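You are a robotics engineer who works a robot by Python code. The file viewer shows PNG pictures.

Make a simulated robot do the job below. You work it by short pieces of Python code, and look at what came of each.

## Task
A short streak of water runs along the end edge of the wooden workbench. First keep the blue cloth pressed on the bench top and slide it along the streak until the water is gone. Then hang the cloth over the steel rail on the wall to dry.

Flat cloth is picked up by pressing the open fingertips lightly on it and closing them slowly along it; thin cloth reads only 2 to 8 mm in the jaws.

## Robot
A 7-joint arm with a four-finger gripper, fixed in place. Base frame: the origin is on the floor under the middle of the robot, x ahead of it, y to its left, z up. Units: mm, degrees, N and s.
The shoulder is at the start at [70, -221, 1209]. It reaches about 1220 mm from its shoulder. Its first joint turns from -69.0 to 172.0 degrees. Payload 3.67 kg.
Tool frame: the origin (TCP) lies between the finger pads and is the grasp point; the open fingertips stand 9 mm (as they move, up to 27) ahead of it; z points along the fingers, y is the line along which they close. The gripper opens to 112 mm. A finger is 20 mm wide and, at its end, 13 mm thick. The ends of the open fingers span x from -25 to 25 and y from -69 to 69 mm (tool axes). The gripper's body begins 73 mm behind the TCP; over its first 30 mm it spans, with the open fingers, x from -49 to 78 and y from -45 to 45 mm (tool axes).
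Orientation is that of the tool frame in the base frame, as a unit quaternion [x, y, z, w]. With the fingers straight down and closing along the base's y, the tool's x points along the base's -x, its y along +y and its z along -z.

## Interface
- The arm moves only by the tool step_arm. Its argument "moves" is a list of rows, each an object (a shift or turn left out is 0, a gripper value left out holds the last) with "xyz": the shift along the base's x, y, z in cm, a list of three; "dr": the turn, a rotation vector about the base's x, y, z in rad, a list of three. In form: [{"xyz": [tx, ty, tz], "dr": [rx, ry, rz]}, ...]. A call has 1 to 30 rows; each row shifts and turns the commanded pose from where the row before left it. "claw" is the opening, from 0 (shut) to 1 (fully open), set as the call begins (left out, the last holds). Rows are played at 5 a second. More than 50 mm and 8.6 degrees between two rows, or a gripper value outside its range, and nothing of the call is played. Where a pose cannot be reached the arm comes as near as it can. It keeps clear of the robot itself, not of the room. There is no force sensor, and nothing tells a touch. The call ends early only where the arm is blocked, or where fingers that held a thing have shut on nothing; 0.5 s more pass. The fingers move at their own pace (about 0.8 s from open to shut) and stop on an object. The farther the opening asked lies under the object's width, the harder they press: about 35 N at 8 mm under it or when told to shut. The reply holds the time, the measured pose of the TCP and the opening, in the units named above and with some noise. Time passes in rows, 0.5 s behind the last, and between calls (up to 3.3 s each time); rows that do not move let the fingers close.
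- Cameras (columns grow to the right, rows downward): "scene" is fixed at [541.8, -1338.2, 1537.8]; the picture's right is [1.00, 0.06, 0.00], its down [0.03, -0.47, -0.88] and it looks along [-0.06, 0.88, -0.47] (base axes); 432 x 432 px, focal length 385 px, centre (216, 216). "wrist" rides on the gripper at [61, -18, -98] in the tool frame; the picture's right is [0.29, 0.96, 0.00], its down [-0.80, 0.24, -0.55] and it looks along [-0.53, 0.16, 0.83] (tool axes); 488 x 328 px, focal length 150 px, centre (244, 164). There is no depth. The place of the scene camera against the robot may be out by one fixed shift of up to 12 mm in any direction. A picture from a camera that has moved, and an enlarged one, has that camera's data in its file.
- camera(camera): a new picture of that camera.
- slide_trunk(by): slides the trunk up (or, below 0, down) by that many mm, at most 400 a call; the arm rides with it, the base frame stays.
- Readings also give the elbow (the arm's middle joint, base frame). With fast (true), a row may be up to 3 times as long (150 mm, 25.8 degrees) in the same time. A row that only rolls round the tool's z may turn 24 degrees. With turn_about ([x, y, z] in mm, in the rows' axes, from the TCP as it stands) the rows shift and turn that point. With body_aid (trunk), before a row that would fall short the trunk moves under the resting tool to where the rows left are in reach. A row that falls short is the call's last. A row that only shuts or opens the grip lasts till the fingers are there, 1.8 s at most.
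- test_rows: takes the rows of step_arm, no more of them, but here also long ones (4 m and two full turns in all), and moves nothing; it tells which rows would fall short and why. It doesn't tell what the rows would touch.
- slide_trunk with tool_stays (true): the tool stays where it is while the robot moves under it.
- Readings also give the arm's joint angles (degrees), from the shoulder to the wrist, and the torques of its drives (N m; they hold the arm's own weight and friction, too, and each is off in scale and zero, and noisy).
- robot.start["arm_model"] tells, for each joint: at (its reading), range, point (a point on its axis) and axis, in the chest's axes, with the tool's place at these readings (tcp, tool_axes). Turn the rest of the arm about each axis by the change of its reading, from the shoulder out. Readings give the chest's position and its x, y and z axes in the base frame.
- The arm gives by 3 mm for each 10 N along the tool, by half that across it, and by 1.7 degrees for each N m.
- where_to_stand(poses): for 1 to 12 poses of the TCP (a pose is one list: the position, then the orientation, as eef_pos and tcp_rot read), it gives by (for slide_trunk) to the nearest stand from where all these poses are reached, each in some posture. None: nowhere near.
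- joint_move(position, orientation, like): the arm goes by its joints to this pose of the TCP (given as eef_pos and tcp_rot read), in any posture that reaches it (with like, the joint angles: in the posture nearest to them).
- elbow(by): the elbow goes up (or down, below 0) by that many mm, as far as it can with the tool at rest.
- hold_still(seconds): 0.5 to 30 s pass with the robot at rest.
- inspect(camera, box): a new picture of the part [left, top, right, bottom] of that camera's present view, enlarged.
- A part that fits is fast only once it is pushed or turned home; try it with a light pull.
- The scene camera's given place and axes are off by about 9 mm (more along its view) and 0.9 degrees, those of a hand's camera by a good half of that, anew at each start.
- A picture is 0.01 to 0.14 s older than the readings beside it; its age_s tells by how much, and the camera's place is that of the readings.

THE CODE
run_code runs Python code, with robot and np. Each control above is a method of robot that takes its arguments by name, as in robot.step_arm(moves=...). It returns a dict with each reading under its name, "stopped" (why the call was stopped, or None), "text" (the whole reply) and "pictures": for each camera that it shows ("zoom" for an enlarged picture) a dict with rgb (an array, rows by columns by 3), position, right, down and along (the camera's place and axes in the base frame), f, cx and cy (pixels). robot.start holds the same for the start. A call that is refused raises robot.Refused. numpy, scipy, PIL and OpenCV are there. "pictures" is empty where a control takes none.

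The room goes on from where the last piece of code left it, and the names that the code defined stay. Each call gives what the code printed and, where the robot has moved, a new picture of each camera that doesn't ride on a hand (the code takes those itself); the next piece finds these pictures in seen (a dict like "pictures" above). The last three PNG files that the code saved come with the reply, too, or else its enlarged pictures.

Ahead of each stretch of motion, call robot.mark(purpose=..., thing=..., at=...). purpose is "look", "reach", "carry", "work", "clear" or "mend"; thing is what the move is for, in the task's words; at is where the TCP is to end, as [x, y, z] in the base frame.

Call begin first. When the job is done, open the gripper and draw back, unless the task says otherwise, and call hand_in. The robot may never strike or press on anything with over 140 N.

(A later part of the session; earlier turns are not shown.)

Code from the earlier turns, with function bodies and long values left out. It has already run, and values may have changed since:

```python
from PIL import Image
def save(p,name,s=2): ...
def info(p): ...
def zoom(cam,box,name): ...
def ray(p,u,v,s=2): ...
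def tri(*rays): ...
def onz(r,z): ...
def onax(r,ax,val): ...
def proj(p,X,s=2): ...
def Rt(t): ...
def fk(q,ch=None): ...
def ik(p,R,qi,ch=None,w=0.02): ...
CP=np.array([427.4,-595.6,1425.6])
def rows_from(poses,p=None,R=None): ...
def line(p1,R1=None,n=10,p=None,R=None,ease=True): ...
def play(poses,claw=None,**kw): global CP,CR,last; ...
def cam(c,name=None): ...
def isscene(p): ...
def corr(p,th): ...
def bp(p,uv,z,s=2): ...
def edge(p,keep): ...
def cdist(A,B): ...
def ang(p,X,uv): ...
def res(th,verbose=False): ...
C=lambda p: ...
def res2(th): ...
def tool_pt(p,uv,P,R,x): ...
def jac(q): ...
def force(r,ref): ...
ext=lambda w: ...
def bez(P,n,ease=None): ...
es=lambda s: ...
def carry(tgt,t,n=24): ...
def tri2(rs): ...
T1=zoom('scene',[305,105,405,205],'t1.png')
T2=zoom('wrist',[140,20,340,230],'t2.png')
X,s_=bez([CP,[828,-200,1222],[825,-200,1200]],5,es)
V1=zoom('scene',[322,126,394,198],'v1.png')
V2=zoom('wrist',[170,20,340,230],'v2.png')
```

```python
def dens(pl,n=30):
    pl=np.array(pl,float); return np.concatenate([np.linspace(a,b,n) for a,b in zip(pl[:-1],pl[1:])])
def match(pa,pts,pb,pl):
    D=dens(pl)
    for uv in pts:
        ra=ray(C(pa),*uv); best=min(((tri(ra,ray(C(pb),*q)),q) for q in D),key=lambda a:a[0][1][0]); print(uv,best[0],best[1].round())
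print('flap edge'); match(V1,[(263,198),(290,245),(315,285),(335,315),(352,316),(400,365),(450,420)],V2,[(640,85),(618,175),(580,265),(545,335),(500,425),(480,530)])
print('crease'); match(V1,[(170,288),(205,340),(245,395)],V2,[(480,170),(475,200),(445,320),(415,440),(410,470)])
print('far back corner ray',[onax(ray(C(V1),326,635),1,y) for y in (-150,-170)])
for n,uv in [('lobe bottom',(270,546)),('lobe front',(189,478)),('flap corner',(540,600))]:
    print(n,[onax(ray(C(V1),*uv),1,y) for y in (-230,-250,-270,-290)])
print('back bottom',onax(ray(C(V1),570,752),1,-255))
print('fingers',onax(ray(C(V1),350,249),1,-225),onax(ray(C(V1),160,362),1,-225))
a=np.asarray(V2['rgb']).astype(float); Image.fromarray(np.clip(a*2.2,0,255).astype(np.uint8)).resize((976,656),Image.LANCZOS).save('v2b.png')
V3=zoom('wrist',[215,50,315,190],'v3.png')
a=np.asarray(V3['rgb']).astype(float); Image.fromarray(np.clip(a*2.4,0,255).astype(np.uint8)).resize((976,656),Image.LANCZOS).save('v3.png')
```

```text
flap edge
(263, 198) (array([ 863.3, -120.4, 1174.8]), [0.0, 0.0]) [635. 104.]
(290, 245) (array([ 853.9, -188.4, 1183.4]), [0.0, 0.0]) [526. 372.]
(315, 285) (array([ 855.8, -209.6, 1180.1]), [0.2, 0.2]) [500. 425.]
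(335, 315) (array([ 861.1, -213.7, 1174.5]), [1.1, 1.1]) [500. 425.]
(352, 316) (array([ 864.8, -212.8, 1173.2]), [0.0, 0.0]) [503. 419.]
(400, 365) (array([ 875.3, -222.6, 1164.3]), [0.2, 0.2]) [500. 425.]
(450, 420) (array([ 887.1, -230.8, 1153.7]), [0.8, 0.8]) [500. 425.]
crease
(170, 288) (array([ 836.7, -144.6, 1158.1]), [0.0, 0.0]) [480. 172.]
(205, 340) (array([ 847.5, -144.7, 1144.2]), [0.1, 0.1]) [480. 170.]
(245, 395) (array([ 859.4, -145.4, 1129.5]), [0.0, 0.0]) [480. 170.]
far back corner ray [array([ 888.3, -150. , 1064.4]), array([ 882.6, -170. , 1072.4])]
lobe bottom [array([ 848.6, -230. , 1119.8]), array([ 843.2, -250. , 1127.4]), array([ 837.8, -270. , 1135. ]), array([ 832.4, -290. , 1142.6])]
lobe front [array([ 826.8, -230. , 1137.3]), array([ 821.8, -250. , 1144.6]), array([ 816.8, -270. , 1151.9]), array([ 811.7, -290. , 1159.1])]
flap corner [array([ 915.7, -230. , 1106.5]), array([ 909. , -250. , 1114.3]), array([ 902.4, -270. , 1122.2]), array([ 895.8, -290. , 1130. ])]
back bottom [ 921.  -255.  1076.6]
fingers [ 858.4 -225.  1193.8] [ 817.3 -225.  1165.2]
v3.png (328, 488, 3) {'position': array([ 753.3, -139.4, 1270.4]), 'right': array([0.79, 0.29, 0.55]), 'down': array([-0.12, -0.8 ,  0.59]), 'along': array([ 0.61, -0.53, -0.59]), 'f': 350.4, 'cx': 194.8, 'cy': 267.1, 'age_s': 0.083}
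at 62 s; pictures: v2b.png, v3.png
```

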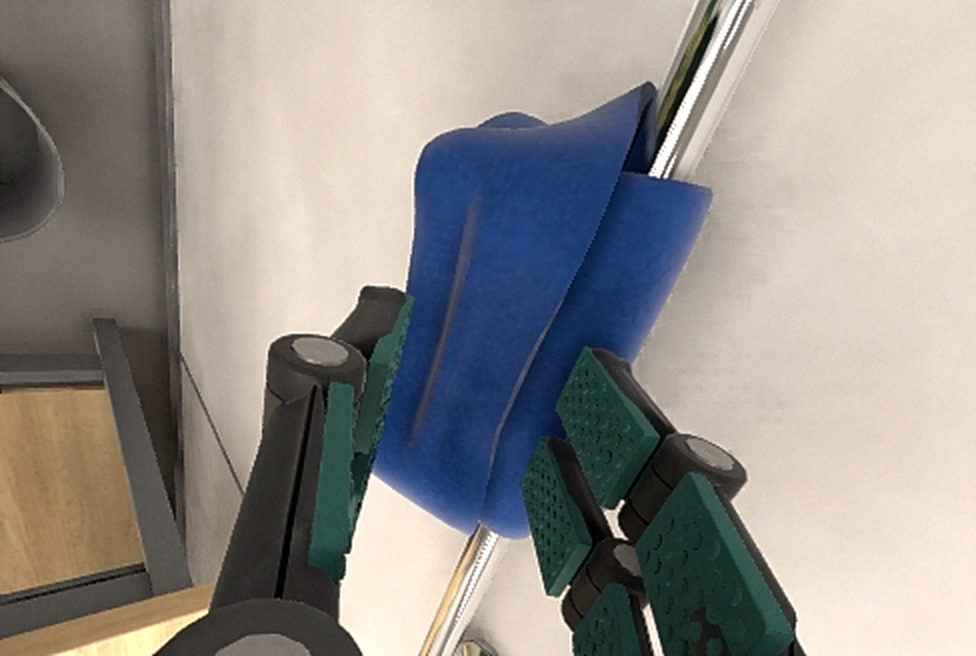

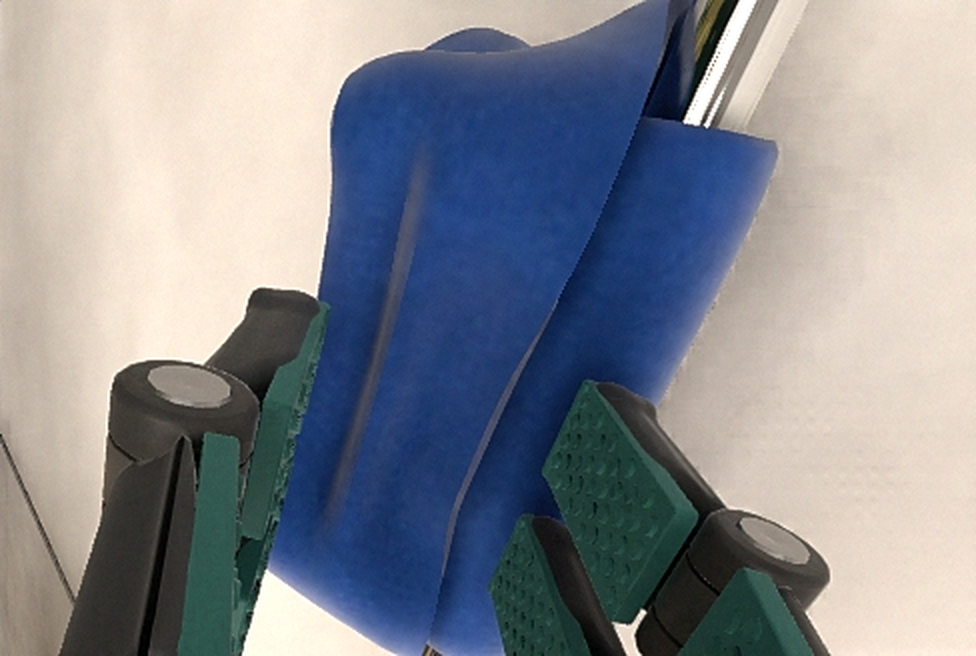

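```python
robot.mark(purpose='mend',thing='blue cloth',at=[819,-200,1160])
r=play(line([819,-200,1162],n=6))
X1=zoom('scene',[322,126,394,198],'x1.png')
def zb(box,name,g=2.0):
    p=robot.inspect(camera='wrist',box=box)['pictures']['zoom']; a=np.asarray(p['rgb']).astype(float); Image.fromarray(np.clip(a*g,0,255).astype(np.uint8)).resize((976,656),Image.LANCZOS).save(name); return p
X2=zb([170,20,340,230],'x2.png')
```

```text
t 63.5 stopped None cmd [ 819. -200. 1162.] pos [820.0, -200.8, 1160.7] err [ 1.  -0.8 -1.3] rerr [-0.13  0.1  -0.13] w 46.9
   q [143.4, 32.3, 33.3, 109.5, -88.5, -41.5, 158.4] tau [39.98, -9.21, 13.16, -12.05, -0.64, 0.34, 0.24] chest [1.4, -0.6, 1209.1]
x1.png (432, 432, 3) {'position': array([  541.8, -1338.2,  1537.8]), 'right': array([1.  , 0.06, 0.  ]), 'down': array([ 0.03, -0.47, -0.88]), 'along': array([-0.06,  0.88, -0.47]), 'f': 2308.9, 'cx': -636.0, 'cy': 540.0, 'age_s': 0.104}
at 64 s; pictures: scene, x1.png, x2.png
```

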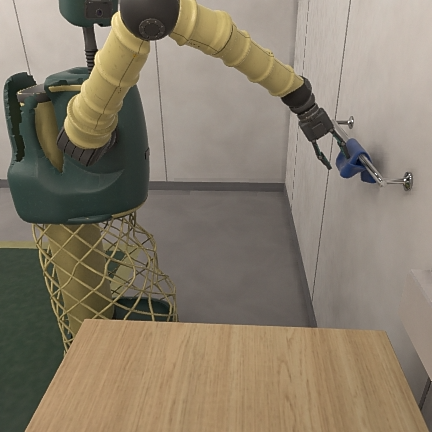

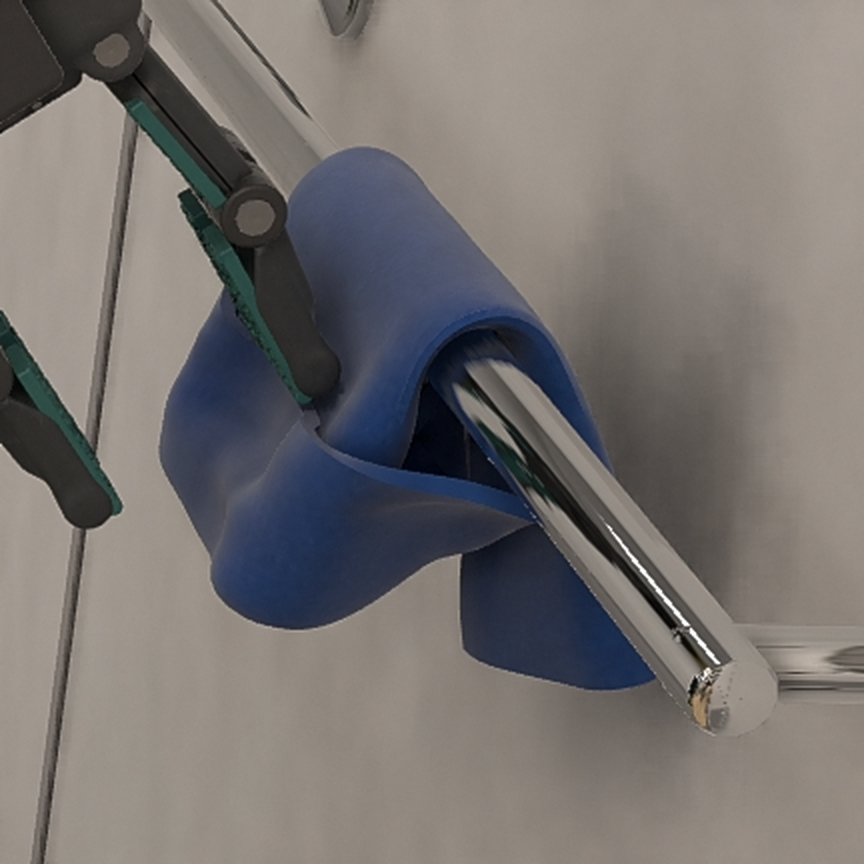

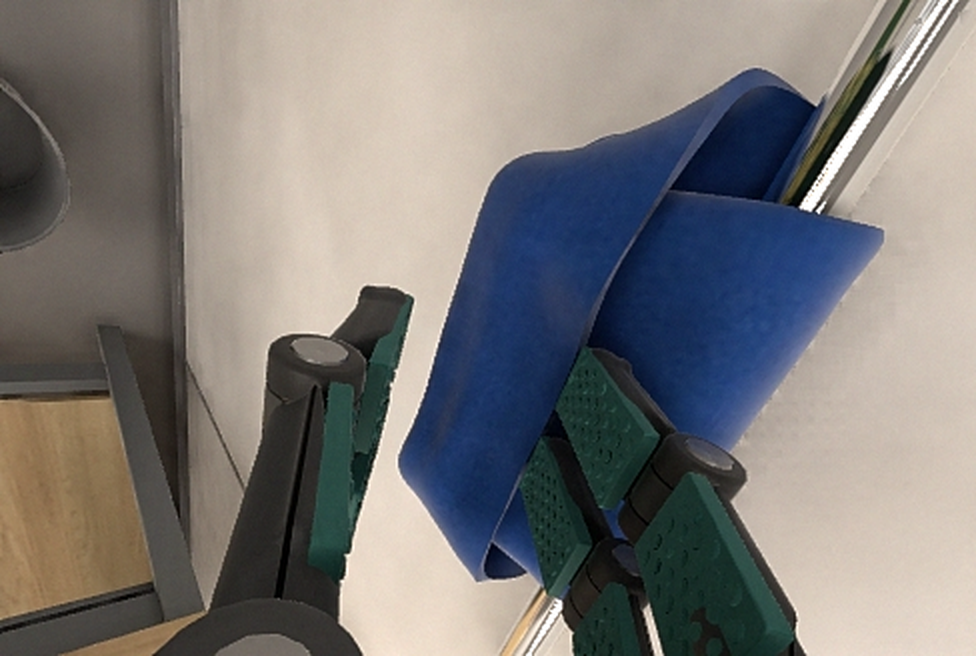

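```python
robot.mark(purpose='clear',thing='blue cloth',at=[700,-215,1300])
X,s_=bez([CP,[820,-200,1185],[816,-200,1200],[795,-200,1225]],8,lambda s:0.5*s+0.5*s*s)
r=play([(x,Rt(35)) for x in X])
X3=zoom('scene',[322,126,394,198],'x3.png')
X4=zb([150,20,340,230],'x4.png')
```

```text
t 66.1 stopped None cmd [ 795. -200. 1225.] pos [794.8, -200.1, 1223.7] err [-0.2 -0.1 -1.3] rerr [ 0.02  0.1  -0.08] w 46.9
   q [148.7, 34.1, 35.0, 110.6, -82.4, -45.8, 153.6] tau [36.17, -11.18, 13.29, -12.71, -0.54, 0.44, 0.14] chest [1.4, -0.4, 1209.2]
x3.png (432, 432, 3) {'position': array([  541.8, -1338.2,  1537.8]), 'right': array([1.  , 0.06, 0.  ]), 'down': array([ 0.03, -0.47, -0.88]), 'along': array([-0.06,  0.88, -0.47]), 'f': 2308.9, 'cx': -636.0, 'cy': 540.0, 'age_s': 0.093}
at 67 s; pictures: scene, x3.png, x4.png
```

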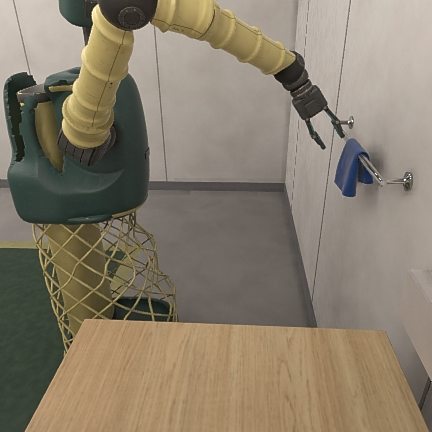

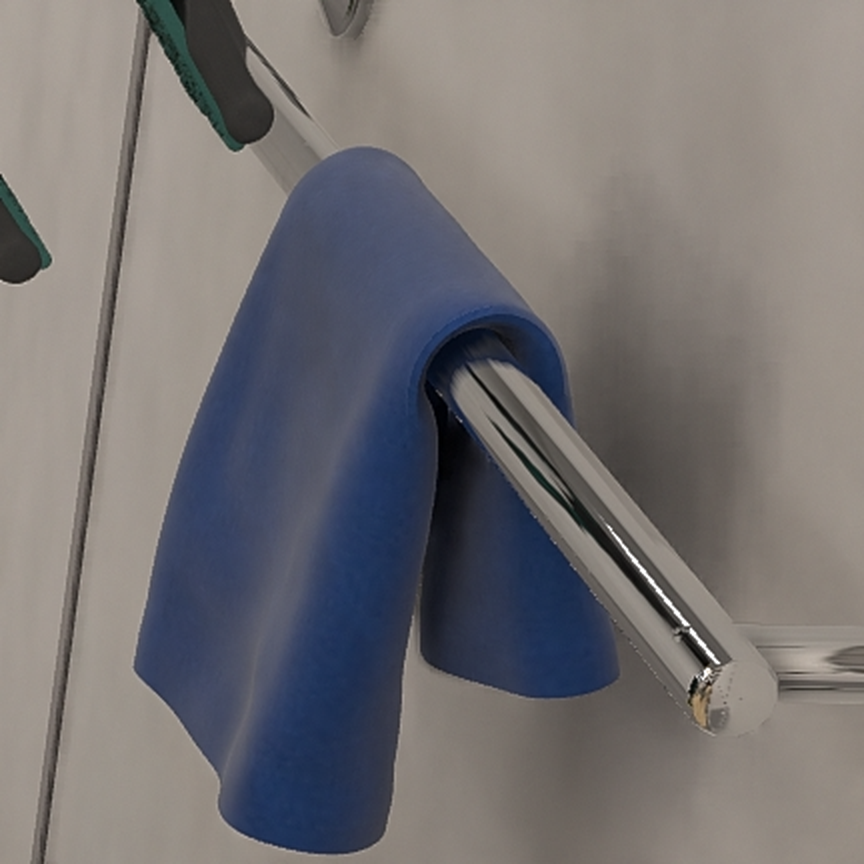

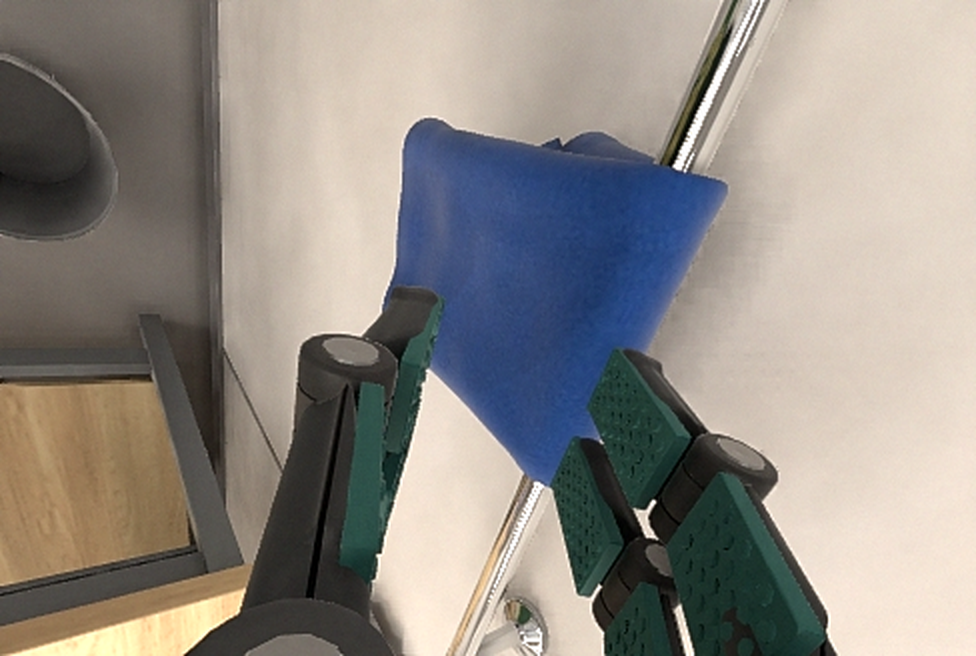

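```python
robot.mark(purpose='clear',thing='blue cloth',at=[700,-215,1300])
r=play(line([700,-215,1300],n=7),claw=1.0)
X5=zoom('scene',[322,126,394,198],'x5.png')
r=robot.hold_still(seconds=3)
X6=zoom('scene',[322,126,394,198],'x6.png')
for p in (X3,X5,X6):
    a=np.asarray(p['rgb']).astype(float); m=(a[...,2]-a[...,0])>12; print(m.sum(),np.nonzero(m[:,150])[0].max(),np.nonzero(m[:,275])[0].max())
print('front bottom',onax(ray(C(X6),320,853),1,-260),'back bottom',onax(ray(C(X6),555,697),1,-255))
X7=zoom('scene',[200,270,362,432],'x7.png')
X8=zb([0,0,488,328],'x8.png',1.5)
```

```text
t 68.6 stopped None cmd [ 700. -215. 1300.] pos [700.9, -215.7, 1300.1] err [ 0.9 -0.7  0.1] rerr [ 0.02  0.1  -0.08] w 111.9
   q [160.5, 40.2, 36.0, 118.8, -77.1, -53.3, 151.4] tau [28.35, -14.38, 12.59, -13.98, -0.61, 0.45, 0.16] chest [1.4, -0.6, 1209.5]
x5.png (432, 432, 3) {'position': array([  541.8, -1338.2,  1537.8]), 'right': array([1.  , 0.06, 0.  ]), 'down': array([ 0.03, -0.47, -0.88]), 'along': array([-0.06,  0.88, -0.47]), 'f': 2308.9, 'cx': -636.0, 'cy': 540.0, 'age_s': 0.086}
x6.png (432, 432, 3) {'position': array([  541.8, -1338.2,  1537.8]), 'right': array([1.  , 0.06, 0.  ]), 'down': array([ 0.03, -0.47, -0.88]), 'along': array([-0.06,  0.88, -0.47]), 'f': 2308.9, 'cx': -636.0, 'cy': 540.0, 'age_s': 0.107}
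47138 425 348
45992 425 349
45986 425 349
front bottom [ 863.6 -260.  1050.7] back bottom [ 915.  -255.  1091.1]
x7.png (432, 432, 3) {'position': array([  541.8, -1338.2,  1537.8]), 'right': array([1.  , 0.06, 0.  ]), 'down': array([ 0.03, -0.47, -0.88]), 'along': array([-0.06,  0.88, -0.47]), 'f': 1026.2, 'cx': 42.7, 'cy': -144.0, 'age_s': 0.107}
at 72 s; pictures: scene, x6.png, x7.png, x8.png
```

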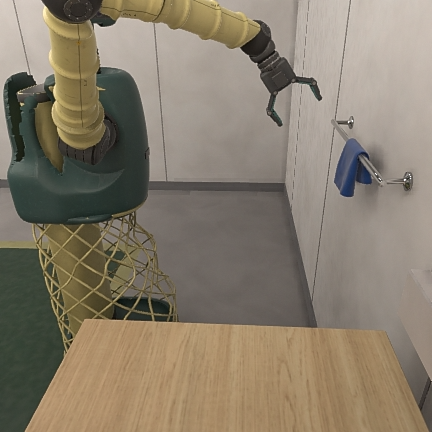

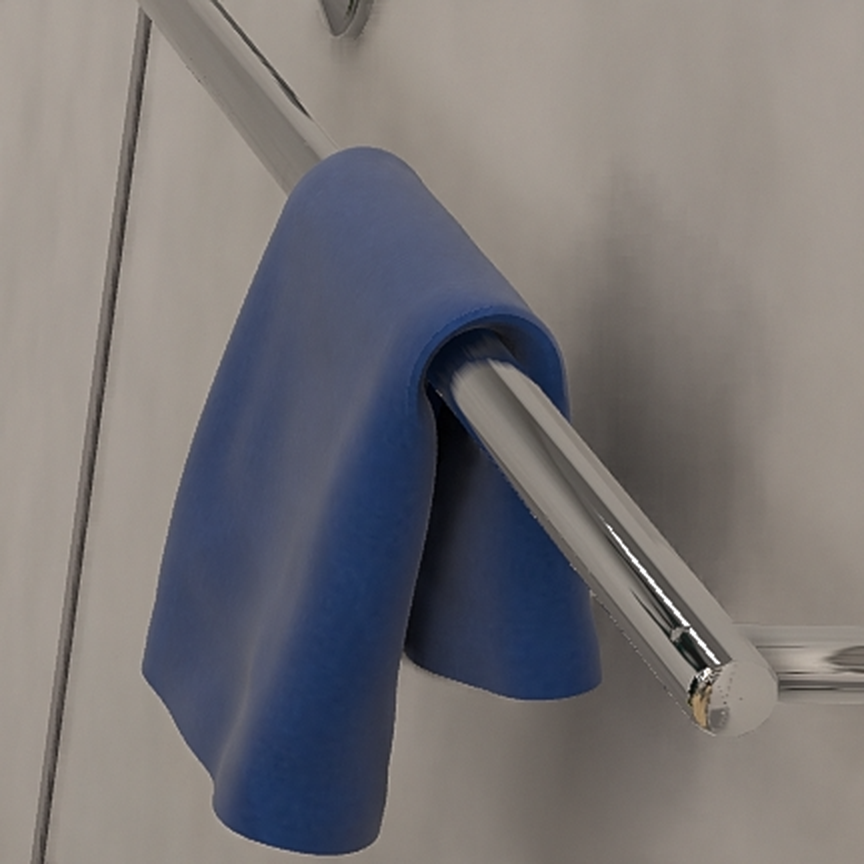

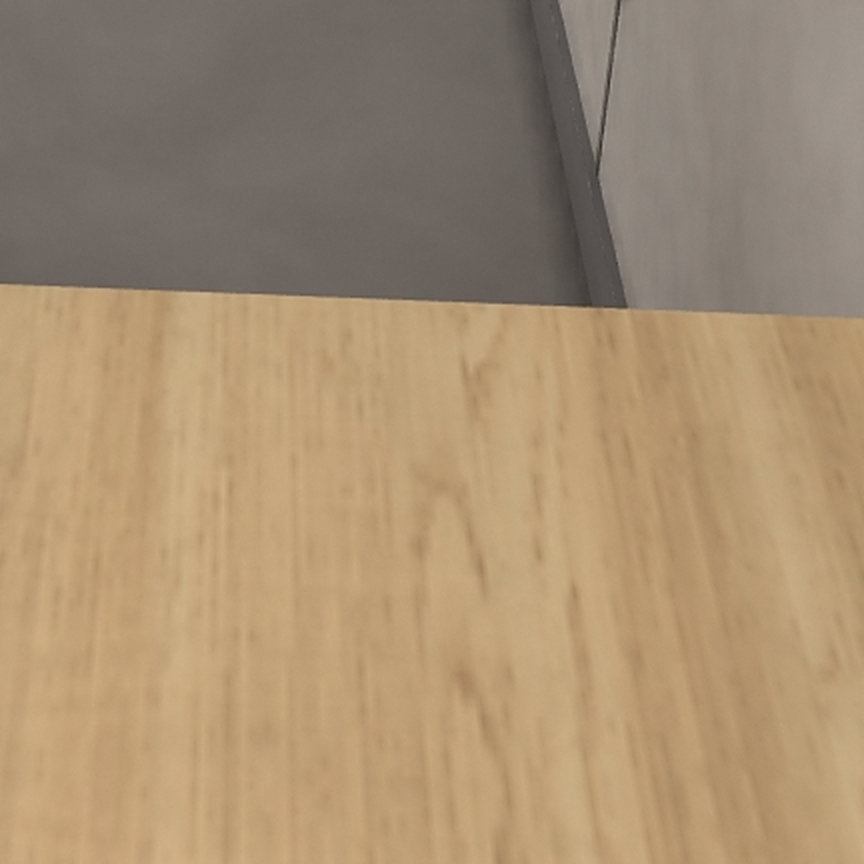

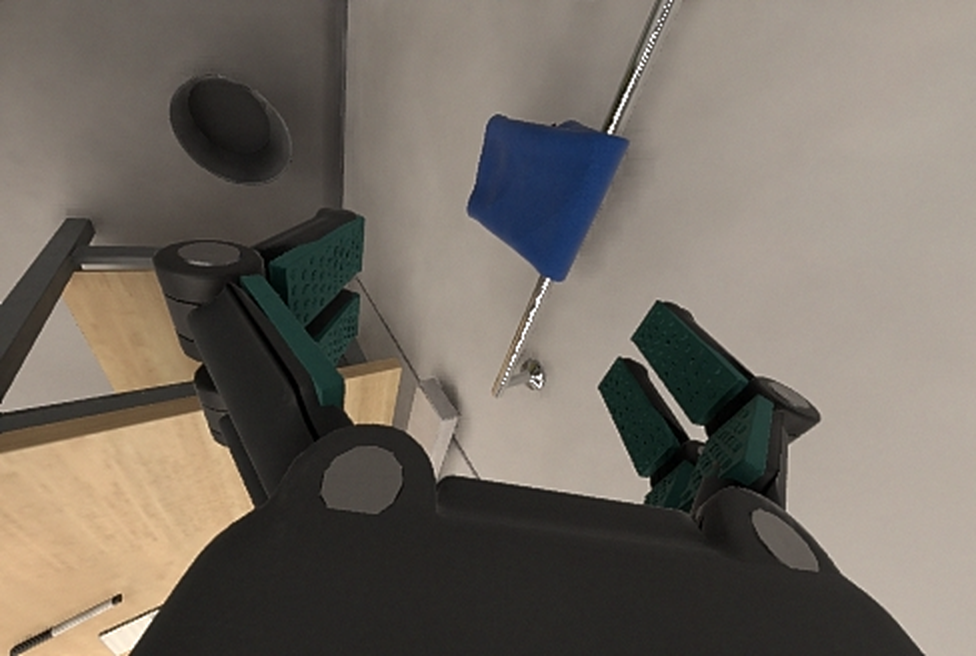

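Request:
hand_in()

```text
Handed in.
```

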